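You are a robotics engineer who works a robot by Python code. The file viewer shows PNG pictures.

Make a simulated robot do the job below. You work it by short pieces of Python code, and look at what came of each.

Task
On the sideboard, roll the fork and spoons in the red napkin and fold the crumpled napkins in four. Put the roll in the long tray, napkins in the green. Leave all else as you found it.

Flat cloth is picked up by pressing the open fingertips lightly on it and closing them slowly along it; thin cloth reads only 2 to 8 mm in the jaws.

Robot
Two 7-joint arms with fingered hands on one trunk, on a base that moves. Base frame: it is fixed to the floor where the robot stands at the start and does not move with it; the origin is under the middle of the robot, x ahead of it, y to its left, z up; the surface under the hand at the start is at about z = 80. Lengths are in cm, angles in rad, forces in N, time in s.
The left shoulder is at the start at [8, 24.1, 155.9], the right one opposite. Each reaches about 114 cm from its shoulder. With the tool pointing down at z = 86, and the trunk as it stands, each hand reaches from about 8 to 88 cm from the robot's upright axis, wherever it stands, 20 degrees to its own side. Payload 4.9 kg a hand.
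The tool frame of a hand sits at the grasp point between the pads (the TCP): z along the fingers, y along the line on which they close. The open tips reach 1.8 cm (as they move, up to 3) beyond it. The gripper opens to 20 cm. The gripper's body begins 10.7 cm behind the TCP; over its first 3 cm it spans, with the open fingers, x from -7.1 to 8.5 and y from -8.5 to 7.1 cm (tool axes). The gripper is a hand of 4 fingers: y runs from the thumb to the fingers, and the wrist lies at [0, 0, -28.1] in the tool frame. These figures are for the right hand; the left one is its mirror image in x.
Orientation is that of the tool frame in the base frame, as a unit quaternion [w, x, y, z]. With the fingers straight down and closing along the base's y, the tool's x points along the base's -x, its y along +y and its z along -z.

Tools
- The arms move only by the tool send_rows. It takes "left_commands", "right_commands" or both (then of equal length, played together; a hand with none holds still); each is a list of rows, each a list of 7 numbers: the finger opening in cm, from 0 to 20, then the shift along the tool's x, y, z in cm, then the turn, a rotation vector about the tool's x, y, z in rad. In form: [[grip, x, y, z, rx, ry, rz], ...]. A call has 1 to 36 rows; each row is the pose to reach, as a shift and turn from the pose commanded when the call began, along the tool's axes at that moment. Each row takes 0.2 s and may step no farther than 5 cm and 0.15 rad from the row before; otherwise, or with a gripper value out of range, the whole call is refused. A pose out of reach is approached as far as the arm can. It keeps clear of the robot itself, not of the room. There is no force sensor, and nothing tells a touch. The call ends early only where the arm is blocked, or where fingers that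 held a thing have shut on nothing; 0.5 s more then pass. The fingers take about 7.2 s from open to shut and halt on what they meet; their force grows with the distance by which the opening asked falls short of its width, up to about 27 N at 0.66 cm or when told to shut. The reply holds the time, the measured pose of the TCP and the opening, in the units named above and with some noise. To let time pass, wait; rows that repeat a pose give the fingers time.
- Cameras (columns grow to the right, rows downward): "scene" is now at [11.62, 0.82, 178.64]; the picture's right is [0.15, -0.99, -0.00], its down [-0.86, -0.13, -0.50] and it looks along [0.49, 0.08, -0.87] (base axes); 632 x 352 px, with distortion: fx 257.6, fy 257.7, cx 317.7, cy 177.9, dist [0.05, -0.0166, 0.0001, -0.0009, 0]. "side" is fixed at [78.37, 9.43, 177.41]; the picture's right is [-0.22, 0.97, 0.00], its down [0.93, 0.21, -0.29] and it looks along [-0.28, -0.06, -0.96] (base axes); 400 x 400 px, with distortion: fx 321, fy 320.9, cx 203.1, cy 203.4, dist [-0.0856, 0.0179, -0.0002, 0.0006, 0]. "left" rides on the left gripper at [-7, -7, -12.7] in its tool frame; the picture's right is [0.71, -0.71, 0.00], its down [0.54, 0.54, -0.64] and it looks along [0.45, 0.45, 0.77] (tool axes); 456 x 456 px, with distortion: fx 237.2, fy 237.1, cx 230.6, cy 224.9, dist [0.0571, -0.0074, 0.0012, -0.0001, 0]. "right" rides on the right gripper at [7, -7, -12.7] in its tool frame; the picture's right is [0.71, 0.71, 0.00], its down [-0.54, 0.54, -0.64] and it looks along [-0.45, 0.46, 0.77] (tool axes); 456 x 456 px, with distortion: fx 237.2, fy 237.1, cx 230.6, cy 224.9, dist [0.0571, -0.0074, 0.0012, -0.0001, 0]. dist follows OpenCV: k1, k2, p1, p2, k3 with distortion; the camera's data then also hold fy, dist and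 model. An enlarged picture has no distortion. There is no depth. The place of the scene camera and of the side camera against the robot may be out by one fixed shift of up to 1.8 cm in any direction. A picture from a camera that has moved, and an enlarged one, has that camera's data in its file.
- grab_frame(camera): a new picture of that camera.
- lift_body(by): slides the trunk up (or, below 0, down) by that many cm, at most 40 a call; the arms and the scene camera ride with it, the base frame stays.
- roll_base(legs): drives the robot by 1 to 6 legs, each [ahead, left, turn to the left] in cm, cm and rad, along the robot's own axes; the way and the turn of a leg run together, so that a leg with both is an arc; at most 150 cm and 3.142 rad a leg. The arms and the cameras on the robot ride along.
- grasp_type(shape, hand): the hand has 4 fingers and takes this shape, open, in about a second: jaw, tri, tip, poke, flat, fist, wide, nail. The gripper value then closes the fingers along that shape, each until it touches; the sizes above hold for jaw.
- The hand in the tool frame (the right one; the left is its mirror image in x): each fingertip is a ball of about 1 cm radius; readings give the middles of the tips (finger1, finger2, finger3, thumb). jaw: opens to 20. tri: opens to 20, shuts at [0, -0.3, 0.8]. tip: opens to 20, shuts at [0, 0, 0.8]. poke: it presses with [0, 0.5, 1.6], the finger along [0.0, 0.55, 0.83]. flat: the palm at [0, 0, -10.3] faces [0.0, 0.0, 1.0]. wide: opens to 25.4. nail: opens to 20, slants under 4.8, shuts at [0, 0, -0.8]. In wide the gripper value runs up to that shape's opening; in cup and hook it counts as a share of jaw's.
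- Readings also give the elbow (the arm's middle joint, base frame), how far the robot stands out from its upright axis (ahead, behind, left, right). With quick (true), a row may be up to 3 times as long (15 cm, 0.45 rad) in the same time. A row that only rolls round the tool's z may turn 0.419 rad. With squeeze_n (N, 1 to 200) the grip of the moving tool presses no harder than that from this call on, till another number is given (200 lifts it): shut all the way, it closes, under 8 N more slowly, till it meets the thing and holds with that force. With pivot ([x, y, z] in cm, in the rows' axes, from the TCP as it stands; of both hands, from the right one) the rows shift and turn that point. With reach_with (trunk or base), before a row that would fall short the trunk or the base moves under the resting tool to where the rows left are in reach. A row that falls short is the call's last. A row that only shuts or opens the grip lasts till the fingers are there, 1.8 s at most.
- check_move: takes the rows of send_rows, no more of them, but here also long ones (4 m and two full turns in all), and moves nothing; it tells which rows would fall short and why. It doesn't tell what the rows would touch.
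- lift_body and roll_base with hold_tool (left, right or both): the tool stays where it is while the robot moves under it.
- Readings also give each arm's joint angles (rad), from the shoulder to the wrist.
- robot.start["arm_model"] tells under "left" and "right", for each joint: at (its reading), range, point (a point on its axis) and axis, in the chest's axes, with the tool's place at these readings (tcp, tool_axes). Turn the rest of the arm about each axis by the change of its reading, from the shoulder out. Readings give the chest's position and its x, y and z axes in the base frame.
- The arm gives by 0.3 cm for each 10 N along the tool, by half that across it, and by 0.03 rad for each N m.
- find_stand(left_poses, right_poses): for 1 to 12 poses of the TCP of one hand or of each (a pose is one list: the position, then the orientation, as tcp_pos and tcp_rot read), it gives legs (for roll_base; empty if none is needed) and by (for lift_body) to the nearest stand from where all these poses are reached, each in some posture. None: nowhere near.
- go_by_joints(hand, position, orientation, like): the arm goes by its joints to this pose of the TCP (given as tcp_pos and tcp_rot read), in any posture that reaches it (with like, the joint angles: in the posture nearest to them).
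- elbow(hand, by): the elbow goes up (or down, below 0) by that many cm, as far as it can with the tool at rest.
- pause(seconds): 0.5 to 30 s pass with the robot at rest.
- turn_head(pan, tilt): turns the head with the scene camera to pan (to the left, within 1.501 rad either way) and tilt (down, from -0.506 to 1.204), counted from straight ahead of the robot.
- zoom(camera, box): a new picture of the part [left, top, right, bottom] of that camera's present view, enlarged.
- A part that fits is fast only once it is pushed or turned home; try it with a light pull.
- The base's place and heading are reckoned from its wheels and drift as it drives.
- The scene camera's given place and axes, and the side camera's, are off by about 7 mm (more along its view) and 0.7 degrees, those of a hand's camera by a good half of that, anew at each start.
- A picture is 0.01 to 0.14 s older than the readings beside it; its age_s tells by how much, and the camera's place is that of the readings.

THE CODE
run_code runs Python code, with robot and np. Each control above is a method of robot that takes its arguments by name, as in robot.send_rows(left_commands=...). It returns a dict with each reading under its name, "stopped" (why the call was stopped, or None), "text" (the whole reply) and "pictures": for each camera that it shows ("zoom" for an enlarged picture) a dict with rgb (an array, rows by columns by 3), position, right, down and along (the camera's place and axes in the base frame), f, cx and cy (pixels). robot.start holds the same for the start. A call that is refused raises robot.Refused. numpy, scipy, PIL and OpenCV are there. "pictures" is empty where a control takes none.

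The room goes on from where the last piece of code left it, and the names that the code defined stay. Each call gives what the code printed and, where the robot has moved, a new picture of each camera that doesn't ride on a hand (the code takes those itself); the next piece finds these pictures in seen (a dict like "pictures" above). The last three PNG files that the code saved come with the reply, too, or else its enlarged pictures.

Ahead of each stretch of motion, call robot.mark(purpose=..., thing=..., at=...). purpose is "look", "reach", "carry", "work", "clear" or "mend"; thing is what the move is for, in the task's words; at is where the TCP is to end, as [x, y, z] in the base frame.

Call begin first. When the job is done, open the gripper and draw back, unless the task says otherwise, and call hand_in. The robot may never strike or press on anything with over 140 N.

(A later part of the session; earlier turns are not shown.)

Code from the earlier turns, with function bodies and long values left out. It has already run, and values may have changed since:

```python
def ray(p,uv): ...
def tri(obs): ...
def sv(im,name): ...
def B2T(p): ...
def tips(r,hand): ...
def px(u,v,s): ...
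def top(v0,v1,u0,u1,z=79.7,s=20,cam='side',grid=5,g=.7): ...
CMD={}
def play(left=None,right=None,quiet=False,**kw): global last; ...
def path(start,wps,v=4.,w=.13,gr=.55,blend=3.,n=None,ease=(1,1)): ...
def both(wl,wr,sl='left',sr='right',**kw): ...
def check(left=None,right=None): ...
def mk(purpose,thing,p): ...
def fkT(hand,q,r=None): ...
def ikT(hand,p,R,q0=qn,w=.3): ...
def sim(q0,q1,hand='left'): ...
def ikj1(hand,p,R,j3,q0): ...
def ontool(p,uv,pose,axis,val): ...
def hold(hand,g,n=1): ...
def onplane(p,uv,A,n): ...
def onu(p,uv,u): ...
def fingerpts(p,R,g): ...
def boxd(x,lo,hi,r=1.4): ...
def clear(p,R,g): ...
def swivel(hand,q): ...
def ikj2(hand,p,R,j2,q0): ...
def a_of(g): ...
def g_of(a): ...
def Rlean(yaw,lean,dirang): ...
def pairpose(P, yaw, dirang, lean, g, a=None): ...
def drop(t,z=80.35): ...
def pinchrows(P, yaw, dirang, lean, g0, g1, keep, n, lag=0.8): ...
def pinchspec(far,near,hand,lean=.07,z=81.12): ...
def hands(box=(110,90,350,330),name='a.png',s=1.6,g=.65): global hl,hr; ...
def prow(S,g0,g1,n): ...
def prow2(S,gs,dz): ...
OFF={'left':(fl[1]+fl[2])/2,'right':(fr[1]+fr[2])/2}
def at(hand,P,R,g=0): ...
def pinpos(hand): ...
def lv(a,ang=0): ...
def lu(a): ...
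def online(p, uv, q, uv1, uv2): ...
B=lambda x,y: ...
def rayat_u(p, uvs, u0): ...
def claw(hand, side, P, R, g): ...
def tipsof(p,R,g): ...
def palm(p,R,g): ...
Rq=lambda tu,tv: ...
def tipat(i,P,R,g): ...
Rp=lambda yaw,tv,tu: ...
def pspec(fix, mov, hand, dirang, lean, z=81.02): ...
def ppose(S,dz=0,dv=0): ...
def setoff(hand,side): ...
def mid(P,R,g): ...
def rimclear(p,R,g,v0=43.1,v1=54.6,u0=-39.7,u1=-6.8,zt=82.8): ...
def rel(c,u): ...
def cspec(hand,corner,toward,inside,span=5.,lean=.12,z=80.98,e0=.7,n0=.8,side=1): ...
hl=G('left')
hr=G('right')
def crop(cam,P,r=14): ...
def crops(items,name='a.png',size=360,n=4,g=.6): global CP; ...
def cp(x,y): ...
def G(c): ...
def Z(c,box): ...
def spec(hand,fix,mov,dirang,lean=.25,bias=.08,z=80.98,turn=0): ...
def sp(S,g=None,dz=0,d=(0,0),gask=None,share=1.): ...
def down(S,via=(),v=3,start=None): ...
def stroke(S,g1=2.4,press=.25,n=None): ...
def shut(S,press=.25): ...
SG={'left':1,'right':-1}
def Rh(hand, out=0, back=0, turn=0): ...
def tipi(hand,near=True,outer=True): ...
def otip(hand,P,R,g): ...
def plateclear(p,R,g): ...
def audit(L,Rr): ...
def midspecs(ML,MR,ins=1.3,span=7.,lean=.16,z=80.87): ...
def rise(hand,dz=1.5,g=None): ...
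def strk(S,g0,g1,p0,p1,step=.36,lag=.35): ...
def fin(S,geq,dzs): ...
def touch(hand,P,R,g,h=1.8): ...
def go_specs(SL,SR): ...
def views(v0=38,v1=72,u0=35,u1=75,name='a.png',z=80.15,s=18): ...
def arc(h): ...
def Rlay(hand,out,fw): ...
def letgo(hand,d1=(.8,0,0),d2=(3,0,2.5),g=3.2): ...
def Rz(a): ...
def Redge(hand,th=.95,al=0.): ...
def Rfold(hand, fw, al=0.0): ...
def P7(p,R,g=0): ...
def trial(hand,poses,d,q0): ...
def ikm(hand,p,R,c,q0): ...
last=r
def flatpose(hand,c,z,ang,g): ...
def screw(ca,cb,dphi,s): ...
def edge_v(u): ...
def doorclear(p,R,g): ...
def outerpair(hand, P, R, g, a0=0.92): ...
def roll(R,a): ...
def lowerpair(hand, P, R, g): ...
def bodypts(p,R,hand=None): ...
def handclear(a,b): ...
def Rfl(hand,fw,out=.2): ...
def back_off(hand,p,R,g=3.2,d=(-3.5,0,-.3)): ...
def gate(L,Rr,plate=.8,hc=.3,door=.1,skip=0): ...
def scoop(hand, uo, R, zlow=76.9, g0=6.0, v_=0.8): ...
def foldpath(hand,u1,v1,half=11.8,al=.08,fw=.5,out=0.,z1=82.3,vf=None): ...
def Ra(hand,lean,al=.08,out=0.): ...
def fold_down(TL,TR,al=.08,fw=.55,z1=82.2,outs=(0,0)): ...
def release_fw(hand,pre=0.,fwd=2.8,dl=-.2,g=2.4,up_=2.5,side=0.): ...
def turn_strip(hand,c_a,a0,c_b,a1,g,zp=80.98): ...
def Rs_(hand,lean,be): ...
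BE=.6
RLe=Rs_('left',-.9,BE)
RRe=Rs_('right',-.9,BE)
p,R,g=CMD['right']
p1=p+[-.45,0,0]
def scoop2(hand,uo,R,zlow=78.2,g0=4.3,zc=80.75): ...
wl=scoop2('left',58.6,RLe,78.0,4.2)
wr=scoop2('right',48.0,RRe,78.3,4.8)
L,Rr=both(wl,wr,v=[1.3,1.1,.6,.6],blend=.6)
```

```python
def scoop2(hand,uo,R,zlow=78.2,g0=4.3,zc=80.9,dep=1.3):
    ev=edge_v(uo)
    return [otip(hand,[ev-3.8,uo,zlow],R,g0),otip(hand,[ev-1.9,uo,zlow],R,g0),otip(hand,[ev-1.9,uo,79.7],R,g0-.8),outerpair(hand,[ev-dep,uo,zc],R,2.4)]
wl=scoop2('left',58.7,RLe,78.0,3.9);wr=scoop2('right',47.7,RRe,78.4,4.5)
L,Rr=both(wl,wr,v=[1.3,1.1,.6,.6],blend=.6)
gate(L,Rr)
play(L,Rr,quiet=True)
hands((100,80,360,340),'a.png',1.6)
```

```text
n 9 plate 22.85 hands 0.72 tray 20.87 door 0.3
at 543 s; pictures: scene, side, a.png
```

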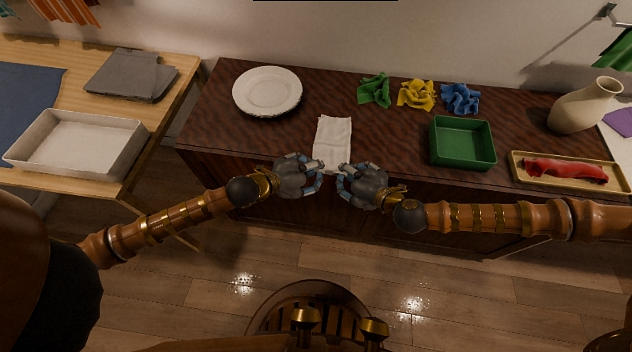

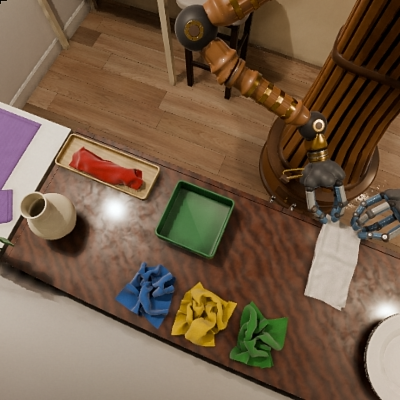

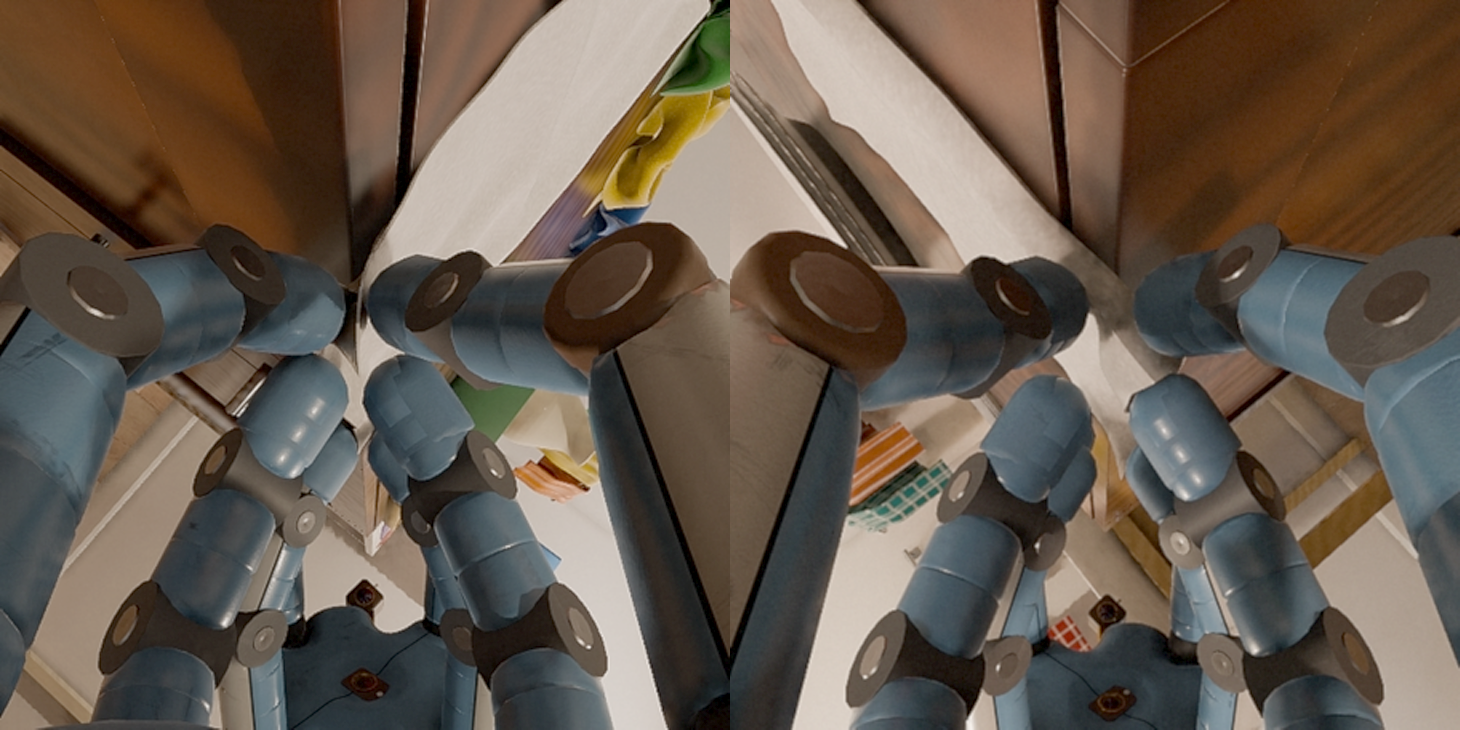

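```python
print(tips(last,'left').round(2));print(tips(last,'right').round(2))
crops([('right',[37.8,48,80.6],50),('side',[37.8,49,80.6],16),('scene',[37.8,49,80.6],11),('left',[37.8,58,80.6],50),('side',[37.8,57.5,80.6],16),('scene',[37.8,57.5,80.6],11)],'a.png',size=500,n=3,g=.8)
```

```text
[[37.04 58.95 80.22]
 [36.08 57.27 80.97]
 [37.31 57.41 82.63]
 [38.51 58.98 81.86]]
[[37.15 47.28 80.38]
 [36.29 49.   81.07]
 [37.45 48.95 82.56]
 [38.65 47.17 82.02]]
at 543 s; pictures: a.png
```

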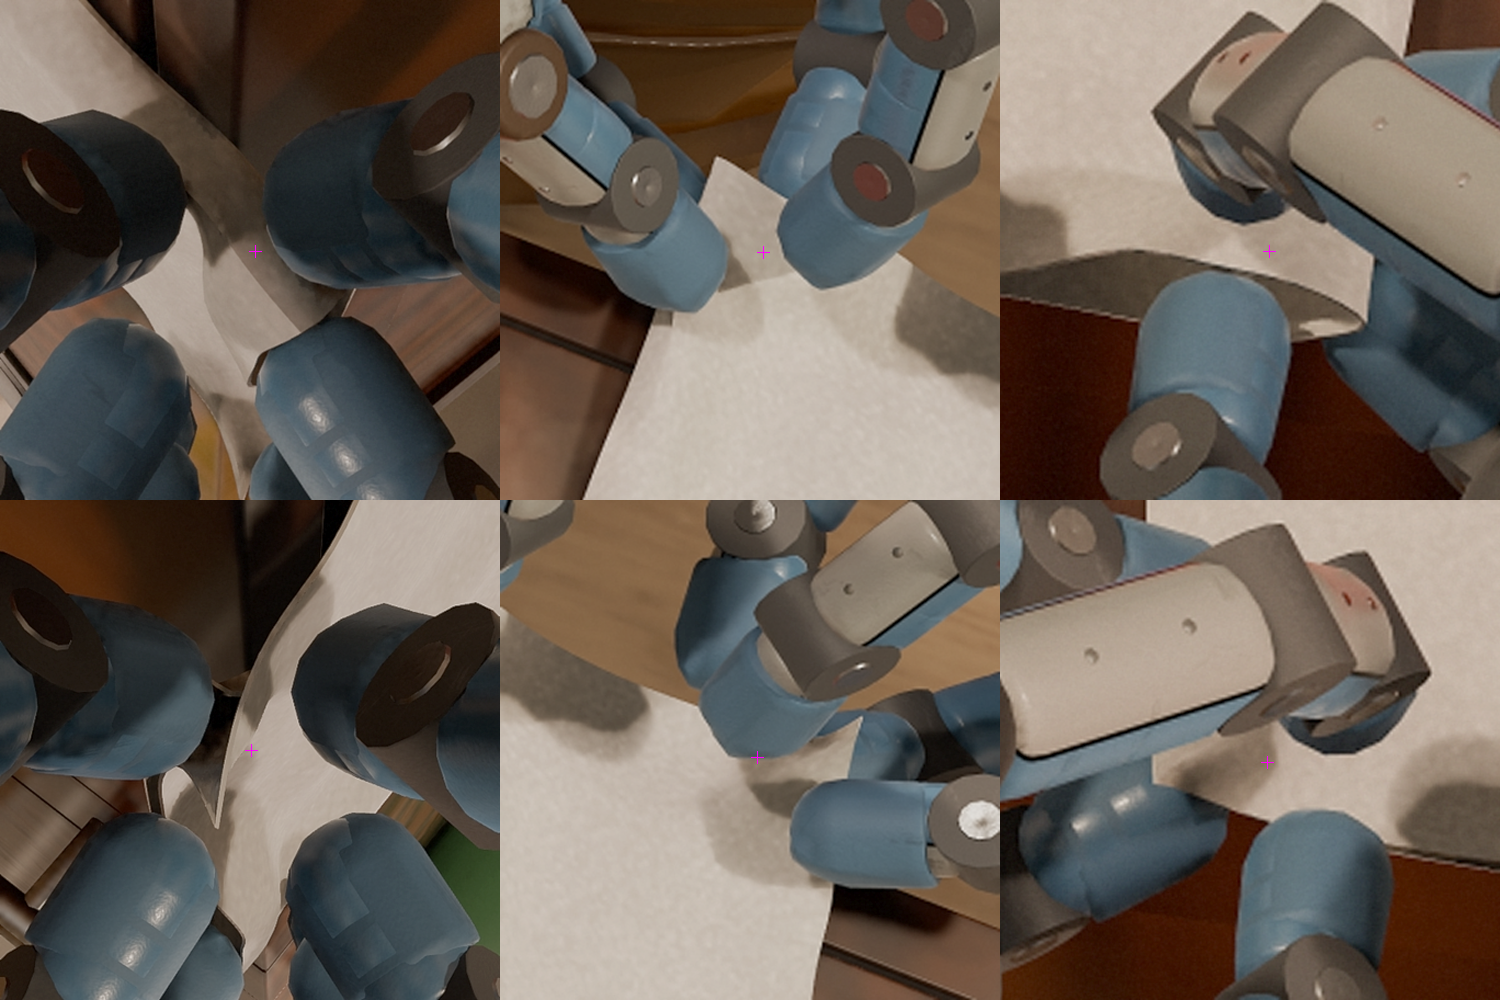

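```python
wl=[otip('left',[36.2,59.6,78.6],RLe,3.0),otip('left',[35.3,60.8,78.0],RLe,3.9)]
wr=[otip('right',[36.4,47.3,78.5],RRe,3.4),otip('right',[36.6,48.8,78.2],RRe,4.3),otip('right',[37.9,48.9,78.3],RRe,4.3),outerpair('right',[38.3,48.75,80.4],RRe,2.6)]
Rr=path('right',wr,v=[1.,1.,.8,.6],blend=.5);L=path('left',wl,v=1.)
gate(L,Rr)
mk('mend','white napkin: pinch the folded corner deeper',wr[-1][0])
play(L,Rr,quiet=True)
print(tips(last,'right').round(2))
crops([('right',[37.8,48.5,80.3],50),('side',[37.8,49,80.6],16),('scene',[37.8,49,80.6],11),('left',[37.3,58.5,80.],50),('side',[37.8,57.5,80.6],16),('scene',[37.8,57.5,80.6],11)],'a.png',size=500,n=3,g=.8)
```

```text
n 10 plate 22.96 hands 1.98 tray 20.95 door 0.4
[[37.45 48.31 79.82]
 [36.41 50.15 80.55]
 [37.73 50.11 82.28]
 [39.09 48.17 81.57]]
at 546 s; pictures: scene, side, a.png
```

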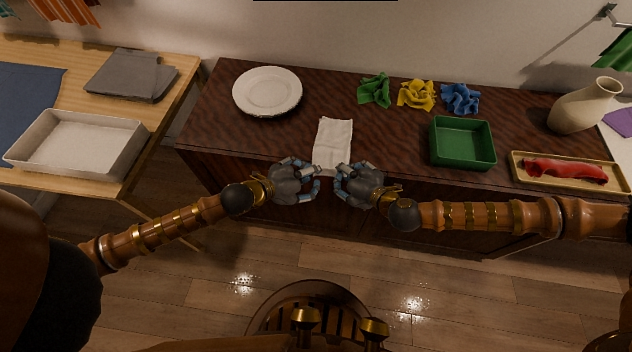

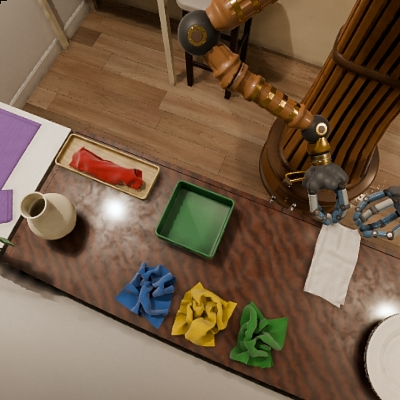

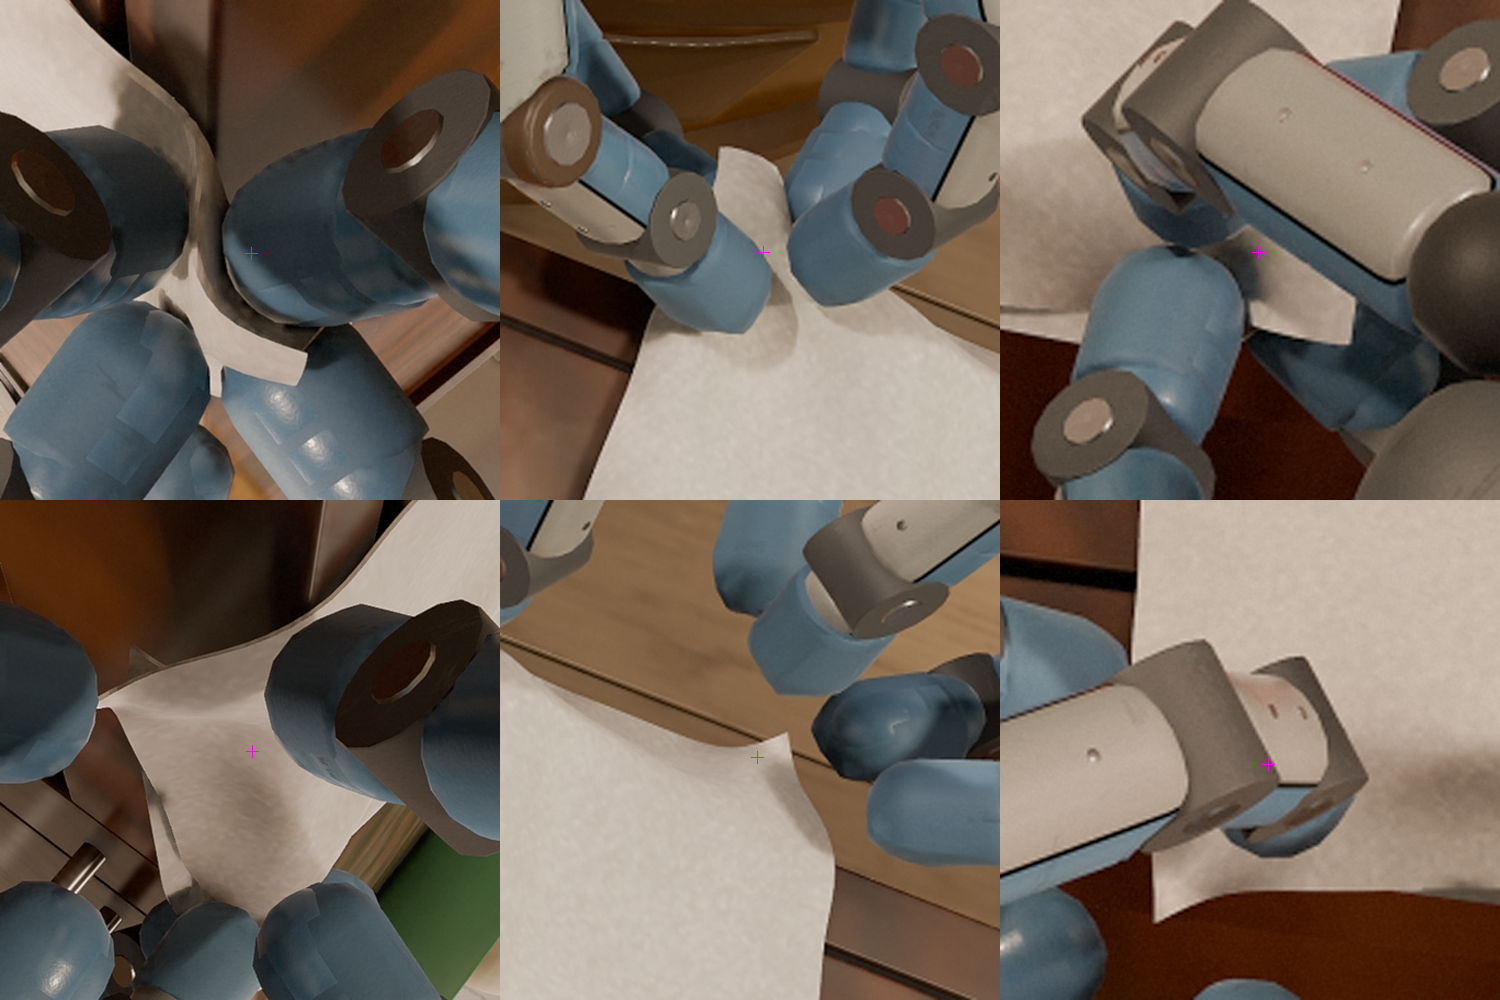

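```python
play(None,hold('right',0,2),squeeze_n=8)
print(last['right_fingertips'])
crops([('left',[37.3,58.5,79.],60),('side',[37.8,57.5,79.5],16),('scene',[37.8,57.5,79.5],11),('right',[37.3,58.5,79.],40)],'a.png',size=400,n=4,g=.7)
```

```text
right t 546.5 pos [37.41 49.05 81.18] err [ 0.04 -0.01  0.05] rerr [-0.003  0.002 -0.003] grip 2.65 q [0.951, 1.176, -2.4, 2.162, -0.428, -0.78, -0.391] elb [ 16.  -4. 113.]
[[1.41, -0.02, 0.31], [-0.04, 1.42, 0.38], [-1.26, 0.03, 0.31], [-0.01, -1.76, 0.53]]
at 547 s; pictures: scene, side, a.png
```

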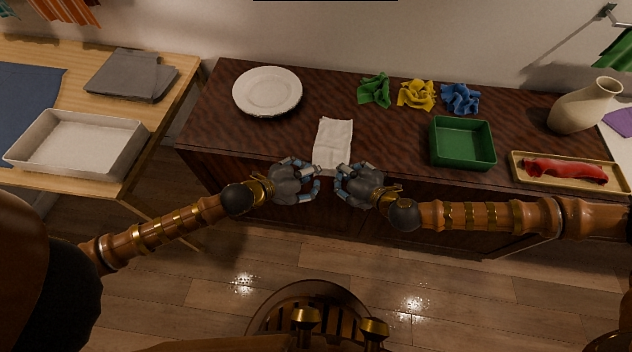

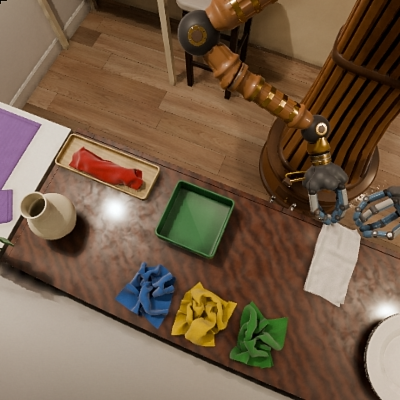

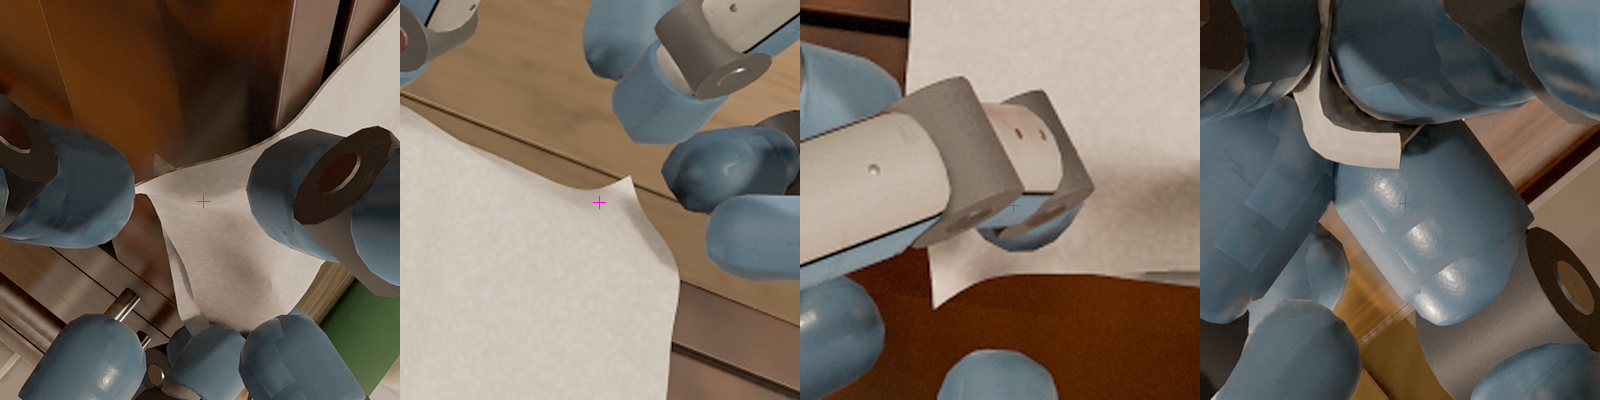

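```python
print(tri([cp(630,177),cp(934,308),cp(134,187)]))
q,uv=cp(157,155)
for v in(37.5,38,38.5): 
    o,d=ray(q,uv);print(v,(o+d*(v-o[0])/d[0]).round(2))
for g,be,al in[(6.2,.6,0),(6.2,.45,.2),(5.6,.6,0)]:
    R=Rz(-al)@Rs_('left',-.95,be);a=otip('left',[37.8,58.2,76.6],R,g);print(g,be,al,handclear(a,(CMD['right'][0],CMD['right'][1],1.)),doorclear(*a),tipsof(*a).tolist())
```

```text
(array([36.33, 58.77, 77.75]), [0.2, 0.01, 0.19])
37.5 [37.5  58.65 77.53]
38 [38.   57.37 77.03]
38.5 [38.5  56.1  76.53]
6.2 0.6 0 0.11 0.29 [[38.5, 53.4, 83.2], [35.1, 53.4, 78.5], [37.8, 58.2, 76.6], [41.2, 58.2, 81.3]]
6.2 0.45 0.2 -0.78 0.29 [[38.1, 52.8, 82.8], [34.8, 53.5, 78.1], [37.8, 58.2, 76.6], [41.1, 57.5, 81.3]]
5.6 0.6 0 0.36 -0.06 [[38.5, 53.8, 82.7], [35.3, 53.8, 78.4], [37.8, 58.2, 76.6], [40.9, 58.2, 81.0]]
at 547 s; pictures: none, as the robot has not moved
```

```python
OFF['right']=np.array([0,0,.5]);RLe=Rs_('left',-.95,.62)
wr=[at('right',pinpos('right')+[.2,-.2,1.2],RRe,0)]
wl=[otip('left',[34.6,59.3,76.4],RLe,6.5),otip('left',[37.75,58.2,76.4],RLe,6.5),otip('left',[37.8,58.1,78.3],RLe,4.3),outerpair('left',[38.2,57.9,80.4],RLe,2.6)]
L=path('left',wl,v=[1.3,1.1,.7,.6],blend=.5);Rr=path('right',wr,v=.5)
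gate(L,[(p,R,1.) for p,R,_ in Rr],hc=0);check(L)
mk('reach','white napkin: pinch the open corner',wl[-1][0])
play(L,Rr,quiet=True)
print(tips(last,'left').round(2),last['right_grip_width'])
crops([('left',[37.8,58,80.3],55),('side',[37.8,57.5,80.6],16),('scene',[37.8,57.5,80.6],11)],'a.png',size=500,n=3,g=.7)
```

```text
n 17 plate 22.62 hands 0.24 tray 21.6 door 0.26
every row is in reach
left fingertips at the last pose, as now bent (base frame): [[46.9, 51.7, 78.3], [44.4, 48.7, 79.7], [46.8, 48.4, 83.0], [49.2, 51.3, 81.7]]
[[37.28 58.29 79.6 ]
 [36.22 56.51 80.49]
 [37.5  56.48 82.34]
 [38.88 58.46 81.56]] 1.91
at 551 s; pictures: scene, side, a.png
```

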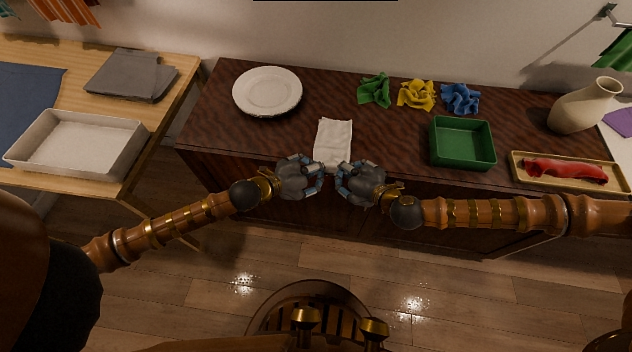

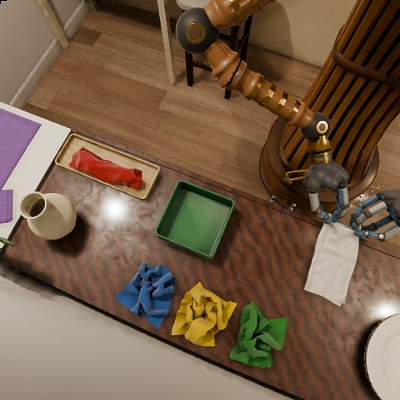

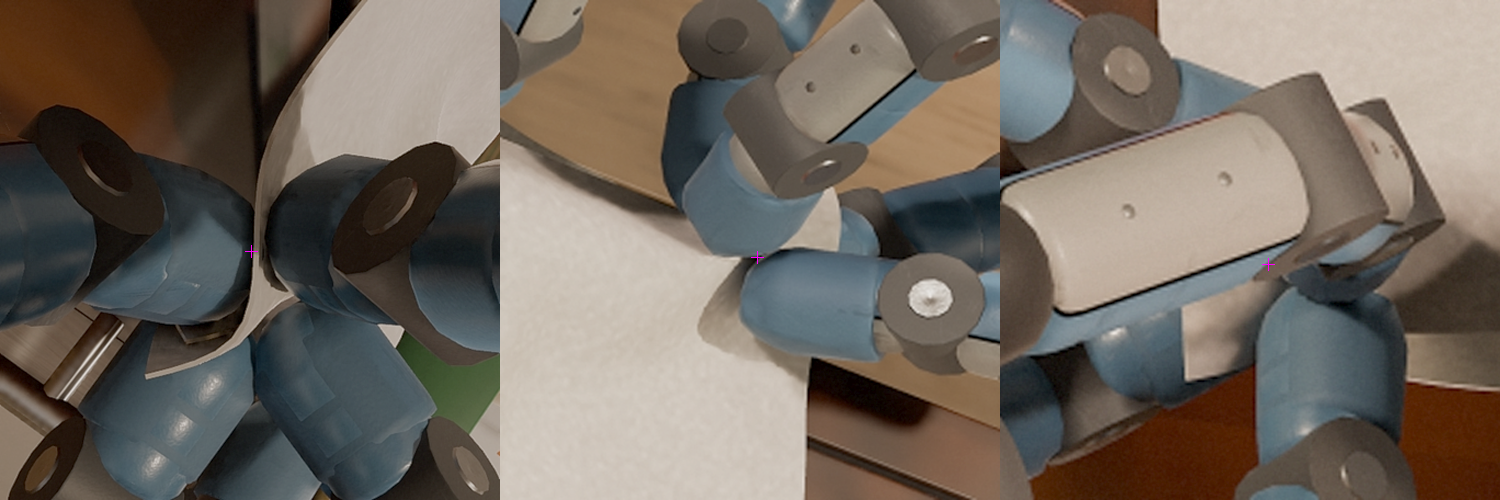

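```python
play(hold('left',0,3),squeeze_n=8)
def setouter(hand):
    T=np.array(last[hand+'_fingertips']);i=[tipi(hand,True),tipi(hand,False)];OFF[hand]=T[i].mean(0);return pinpos(hand).round(2)
print(setouter('left'),setouter('right'),last['left_fingertips'],last['right_fingertips'])
sv(top(34,66,40,68,z=80.2,s=26,grid=2),'b.png')
```

```text
left t 552.4 pos [37.15 57.62 81.13] err [-0.09  0.    0.04] rerr [-0.006 -0.004 -0.001] grip 2.18 q [1.581, 0.812, -2.356, 2.145, 0.159, -0.466, -1.532] elb [ -9. 105. 100.]
[38.1  57.46 81.64] [38.46 48.28 81.77] [[-1.32, -0.04, 0.46], [0.07, 1.28, 0.35], [1.17, 0.0, 0.28], [0.04, -1.48, 0.51]] [[1.3, -0.13, 0.44], [-0.1, 1.31, 0.53], [-1.0, -0.03, 0.3], [0.06, -1.53, 0.62]]
at 552 s; pictures: scene, side, b.png
```

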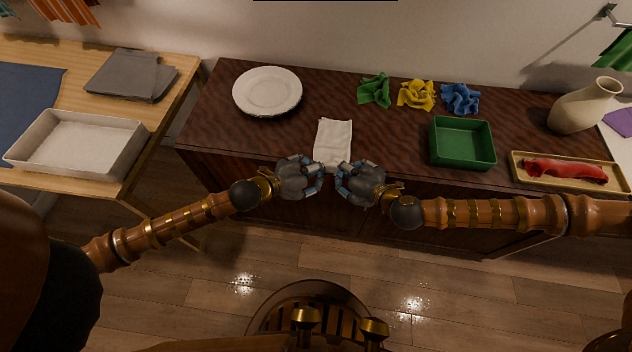

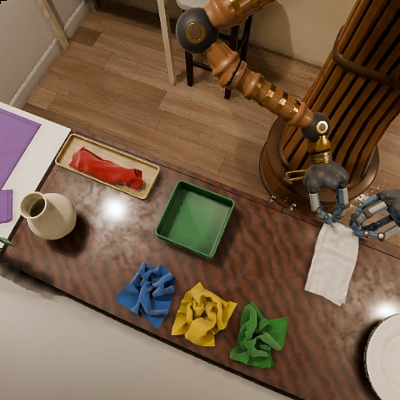

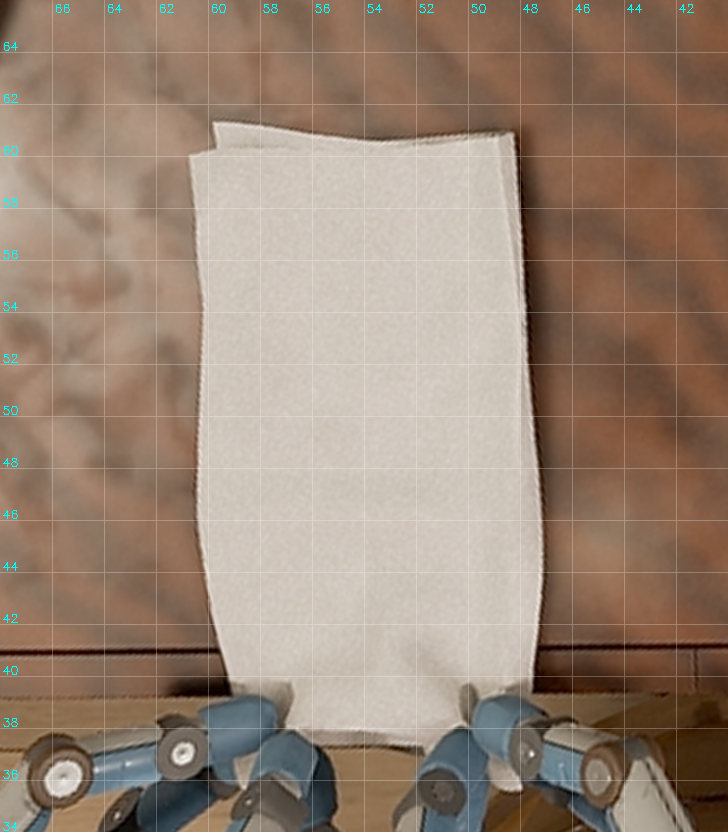

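```python
def setouter(hand):
    T=np.array(last[hand+'_fingertips']);i=[tipi(hand,True),tipi(hand,False)]
    if hand=='left': i=[{0:2,2:0}.get(k,k) for k in i]
    OFF[hand]=T[i].mean(0);return pinpos(hand).round(2)
print(setouter('left'),setouter('right'))
def arc2(hand,vf,r,u1,be0,be1=.52,upto=88):
    P0=pinpos(hand);w=[]
    for s,(ang,lean) in zip([.25,.6,1.],[(152,-.62),(122,-.28),(upto,.05)]):
        a=np.radians(ang);v=max(vf+r*np.cos(a),P0[0]+.4)
        w.append(at(hand,[v,P0[1]+(u1-P0[1])*s,80.3+r*np.sin(a)],Rs_(hand,lean,be0+(be1-be0)*s),0))
    return w
wl=arc2('left',48,9.,58.8,.62);wr=arc2('right',48,9.,49.0,.6)
L,Rr=both(wl,wr,v=1.5,w=.12,blend=1.5)
gate(L,Rr,door=-.3);check(L,Rr)
mk('work','white napkin: second fold',wl[-1][0])
try: play(L,Rr)
except RuntimeError as e: print(e)
views(38,66,40,70)
hands((40,20,420,400),'b.png',1.6)
```

```text
[38.07 58.14 80.59] [38.46 48.28 81.77]
n 13 plate 14.39 hands 2.54 tray 21.17 door 0.39
every row is in reach
left fingertips at the last pose, as now bent (base frame): [[56.6, 50.1, 89.4], [56.3, 48.4, 90.4], [58.0, 48.3, 90.3], [58.4, 49.8, 89.2]]
right fingertips at the last pose, as now bent (base frame): [[54.9, 40.4, 89.5], [55.2, 42.0, 90.4], [56.7, 41.4, 90.4], [56.8, 40.0, 89.2]]
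left t 555.9 pos [48.15 58.2  90.29] err [-0.13  0.02  0.08] rerr [-0.004 -0.    -0.005] grip 1.95 q [0.808, 1.234, -1.667, 1.723, 1.599, -1.152, -1.517] elb [ 21. 103. 118.]
right t 555.9 pos [48.19 49.7  90.34] err [-0.07  0.04  0.05] rerr [-0.003 -0.006  0.003] grip 1.91 q [0.318, 1.963, -2.52, 1.726, -0.14, 0.374, 0.906] elb [ 31.  16. 147.]
at 556 s; pictures: scene, side, a.png, b.png
```

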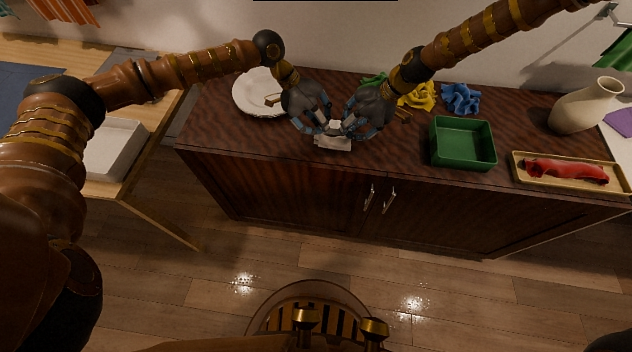

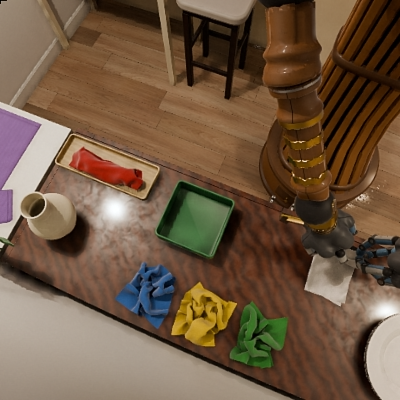

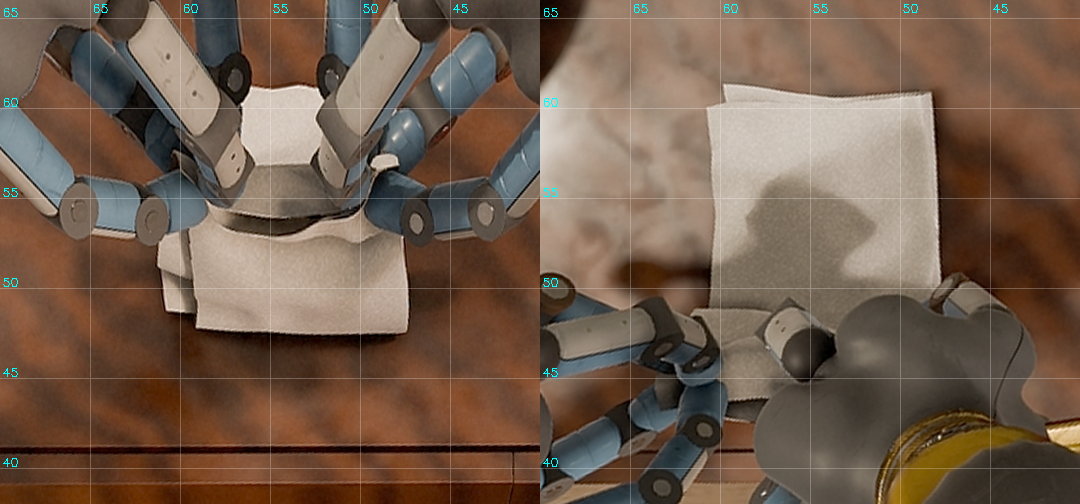

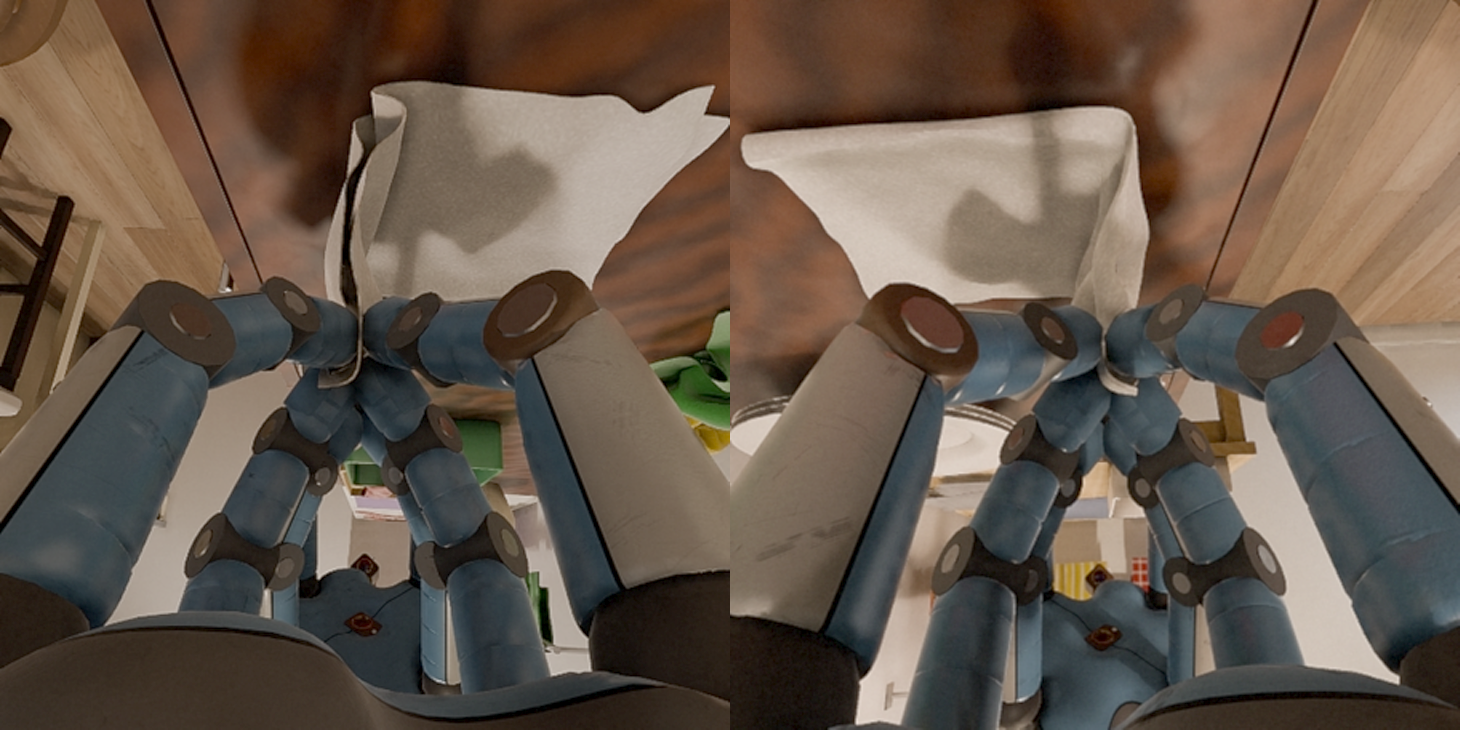

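```python
def down2(TL,TR,fw=.48,be=.48,z1=82.5):
    TL=np.array(TL,float);TR=np.array(TR,float);d=TL-TR;t=np.arctan2(d[1],d[0])-np.pi/2;W=[]
    for h,T in(('left',TL),('right',TR)):
        P0=pinpos(h);m=P0[:2]+.6*(T-P0[:2])
        W.append([at(h,[m[0],m[1],z1+.6*(P0[2]-z1)],Rz(t*.6)@Rs_(h,fw*.65,be+.02),0),at(h,[T[0],T[1],z1],Rz(t)@Rs_(h,fw,be),0)])
    return both(W[0],W[1],v=1.4,w=.12,blend=2,ease=(1,1.5))
L,Rr=down2((57.1,59.1),(57.1,49.3))
gate(L,Rr);check(L,Rr)
```

```text
n 11 plate 5.4 hands 1.98 tray 20.62 door 9
every row is in reach
left fingertips at the last pose, as now bent (base frame): [[65.4, 48.7, 82.9], [65.5, 47.0, 83.8], [67.0, 47.0, 83.1], [67.0, 48.6, 82.0]]
right fingertips at the last pose, as now bent (base frame): [[63.8, 39.2, 83.1], [64.5, 40.8, 83.9], [65.8, 40.3, 83.2], [65.4, 38.9, 82.1]]
at 556 s; pictures: scene, side
```

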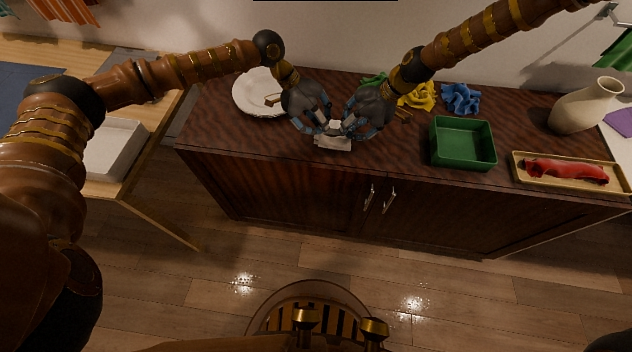

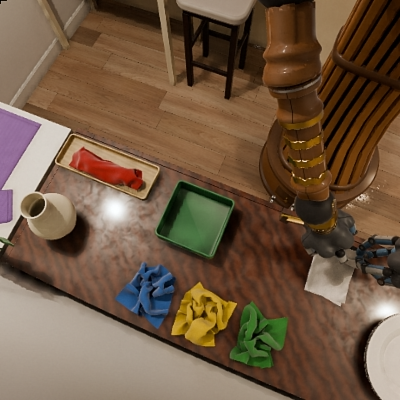

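```python
mk('work','white napkin: second fold',L[-1][0])
try: play(L,Rr)
except RuntimeError as e: print(e)
views(40,68,40,70)
hands((80,60,380,360),'b.png',1.6)
```

```text
left t 559.3 pos [57.43 58.43 83.36] err [-0.   -0.01  0.03] rerr [-0.003 -0.005  0.002] grip 1.95 q [0.307, 1.211, -1.545, 0.712, 1.939, -1.543, -1.911] elb [ 30.  84. 117.]
right t 559.3 pos [57.41 49.96 83.49] err [-0.05 -0.05  0.09] rerr [ 0.003 -0.001  0.   ] grip 1.91 q [0.175, 1.431, -2.185, 0.714, -0.503, 1.307, 1.138] elb [ 34.  23. 124.]
at 559 s; pictures: scene, side, a.png, b.png
```

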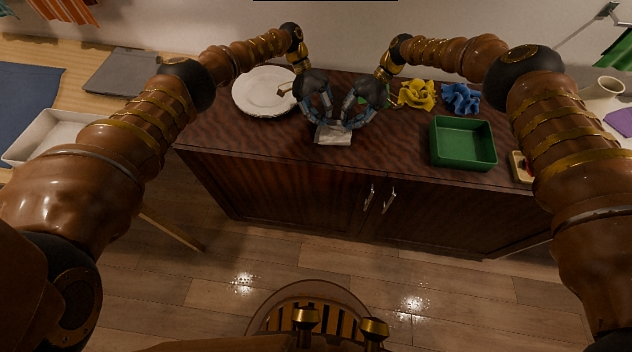

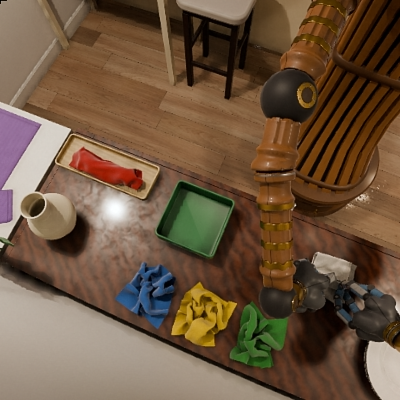

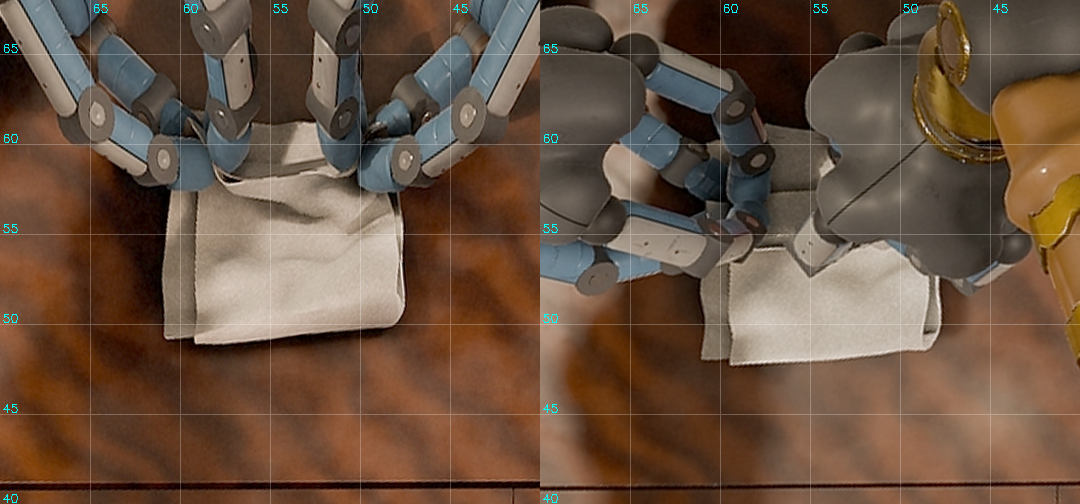

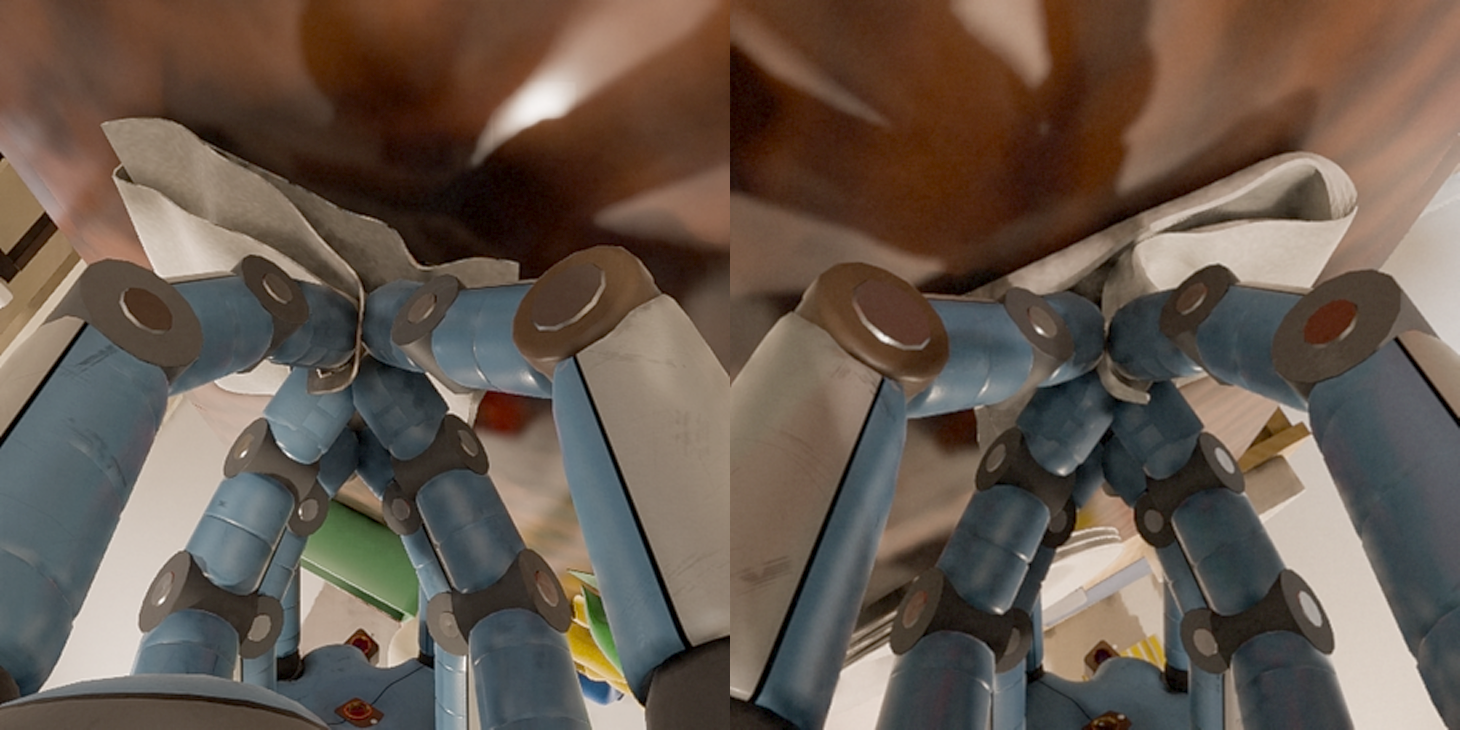

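```python
def release2(hand,fwd=4.,dl=-.25,g=3.2,side=.8,dz=.1):
    P0=pinpos(hand);R0=CMD[hand][1];s=SG[hand]
    rows=[at(hand,P0+[.1*i,s*.08*i,dz*i/3],lv(dl*.1*i)@R0,g) for i in(1,2,3)]
    return rows+path(rows[-1],[at(hand,P0+[fwd,s*side,dz],lv(dl*.8)@R0,g),at(hand,P0+[fwd+.8,s*(side+.7),2.8],lv(dl)@R0,g)],v=.8,blend=.8)
L=release2('left');Rr=release2('right')
gate(L,Rr);check(L,Rr)
mk('clear','white napkin: let the hems go',L[-1][0])
play(L,Rr)
views(40,68,40,70)
hands((60,40,400,380),'b.png',1.6)
```

```text
n 13 plate 3.87 hands 0.88 tray 20.36 door 9
every row is in reach
left fingertips at the last pose, as now bent (base frame): [[70.3, 49.4, 85.6], [70.2, 47.7, 86.4], [71.9, 47.8, 86.0], [72.1, 49.3, 85.1]]
right fingertips at the last pose, as now bent (base frame): [[68.1, 37.0, 85.7], [68.6, 38.6, 86.5], [70.1, 38.0, 86.2], [70.0, 36.6, 85.1]]
left t 562.3 pos [61.98 59.91 86.23] err [-0.04 -0.04  0.05] rerr [-0.003 -0.    -0.   ] grip 3.2 q [0.421, 1.257, -1.553, 0.915, 1.847, -1.368, -1.904] elb [ 29.  89. 119.]
right t 562.3 pos [61.98 48.46 86.38] err [-0.03 -0.05  0.12] rerr [0.    0.    0.003] grip 3.28 q [0.271, 1.545, -2.187, 0.927, -0.588, 1.058, 1.121] elb [ 34.  18. 130.]
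at 562 s; pictures: scene, side, a.png, b.png
```

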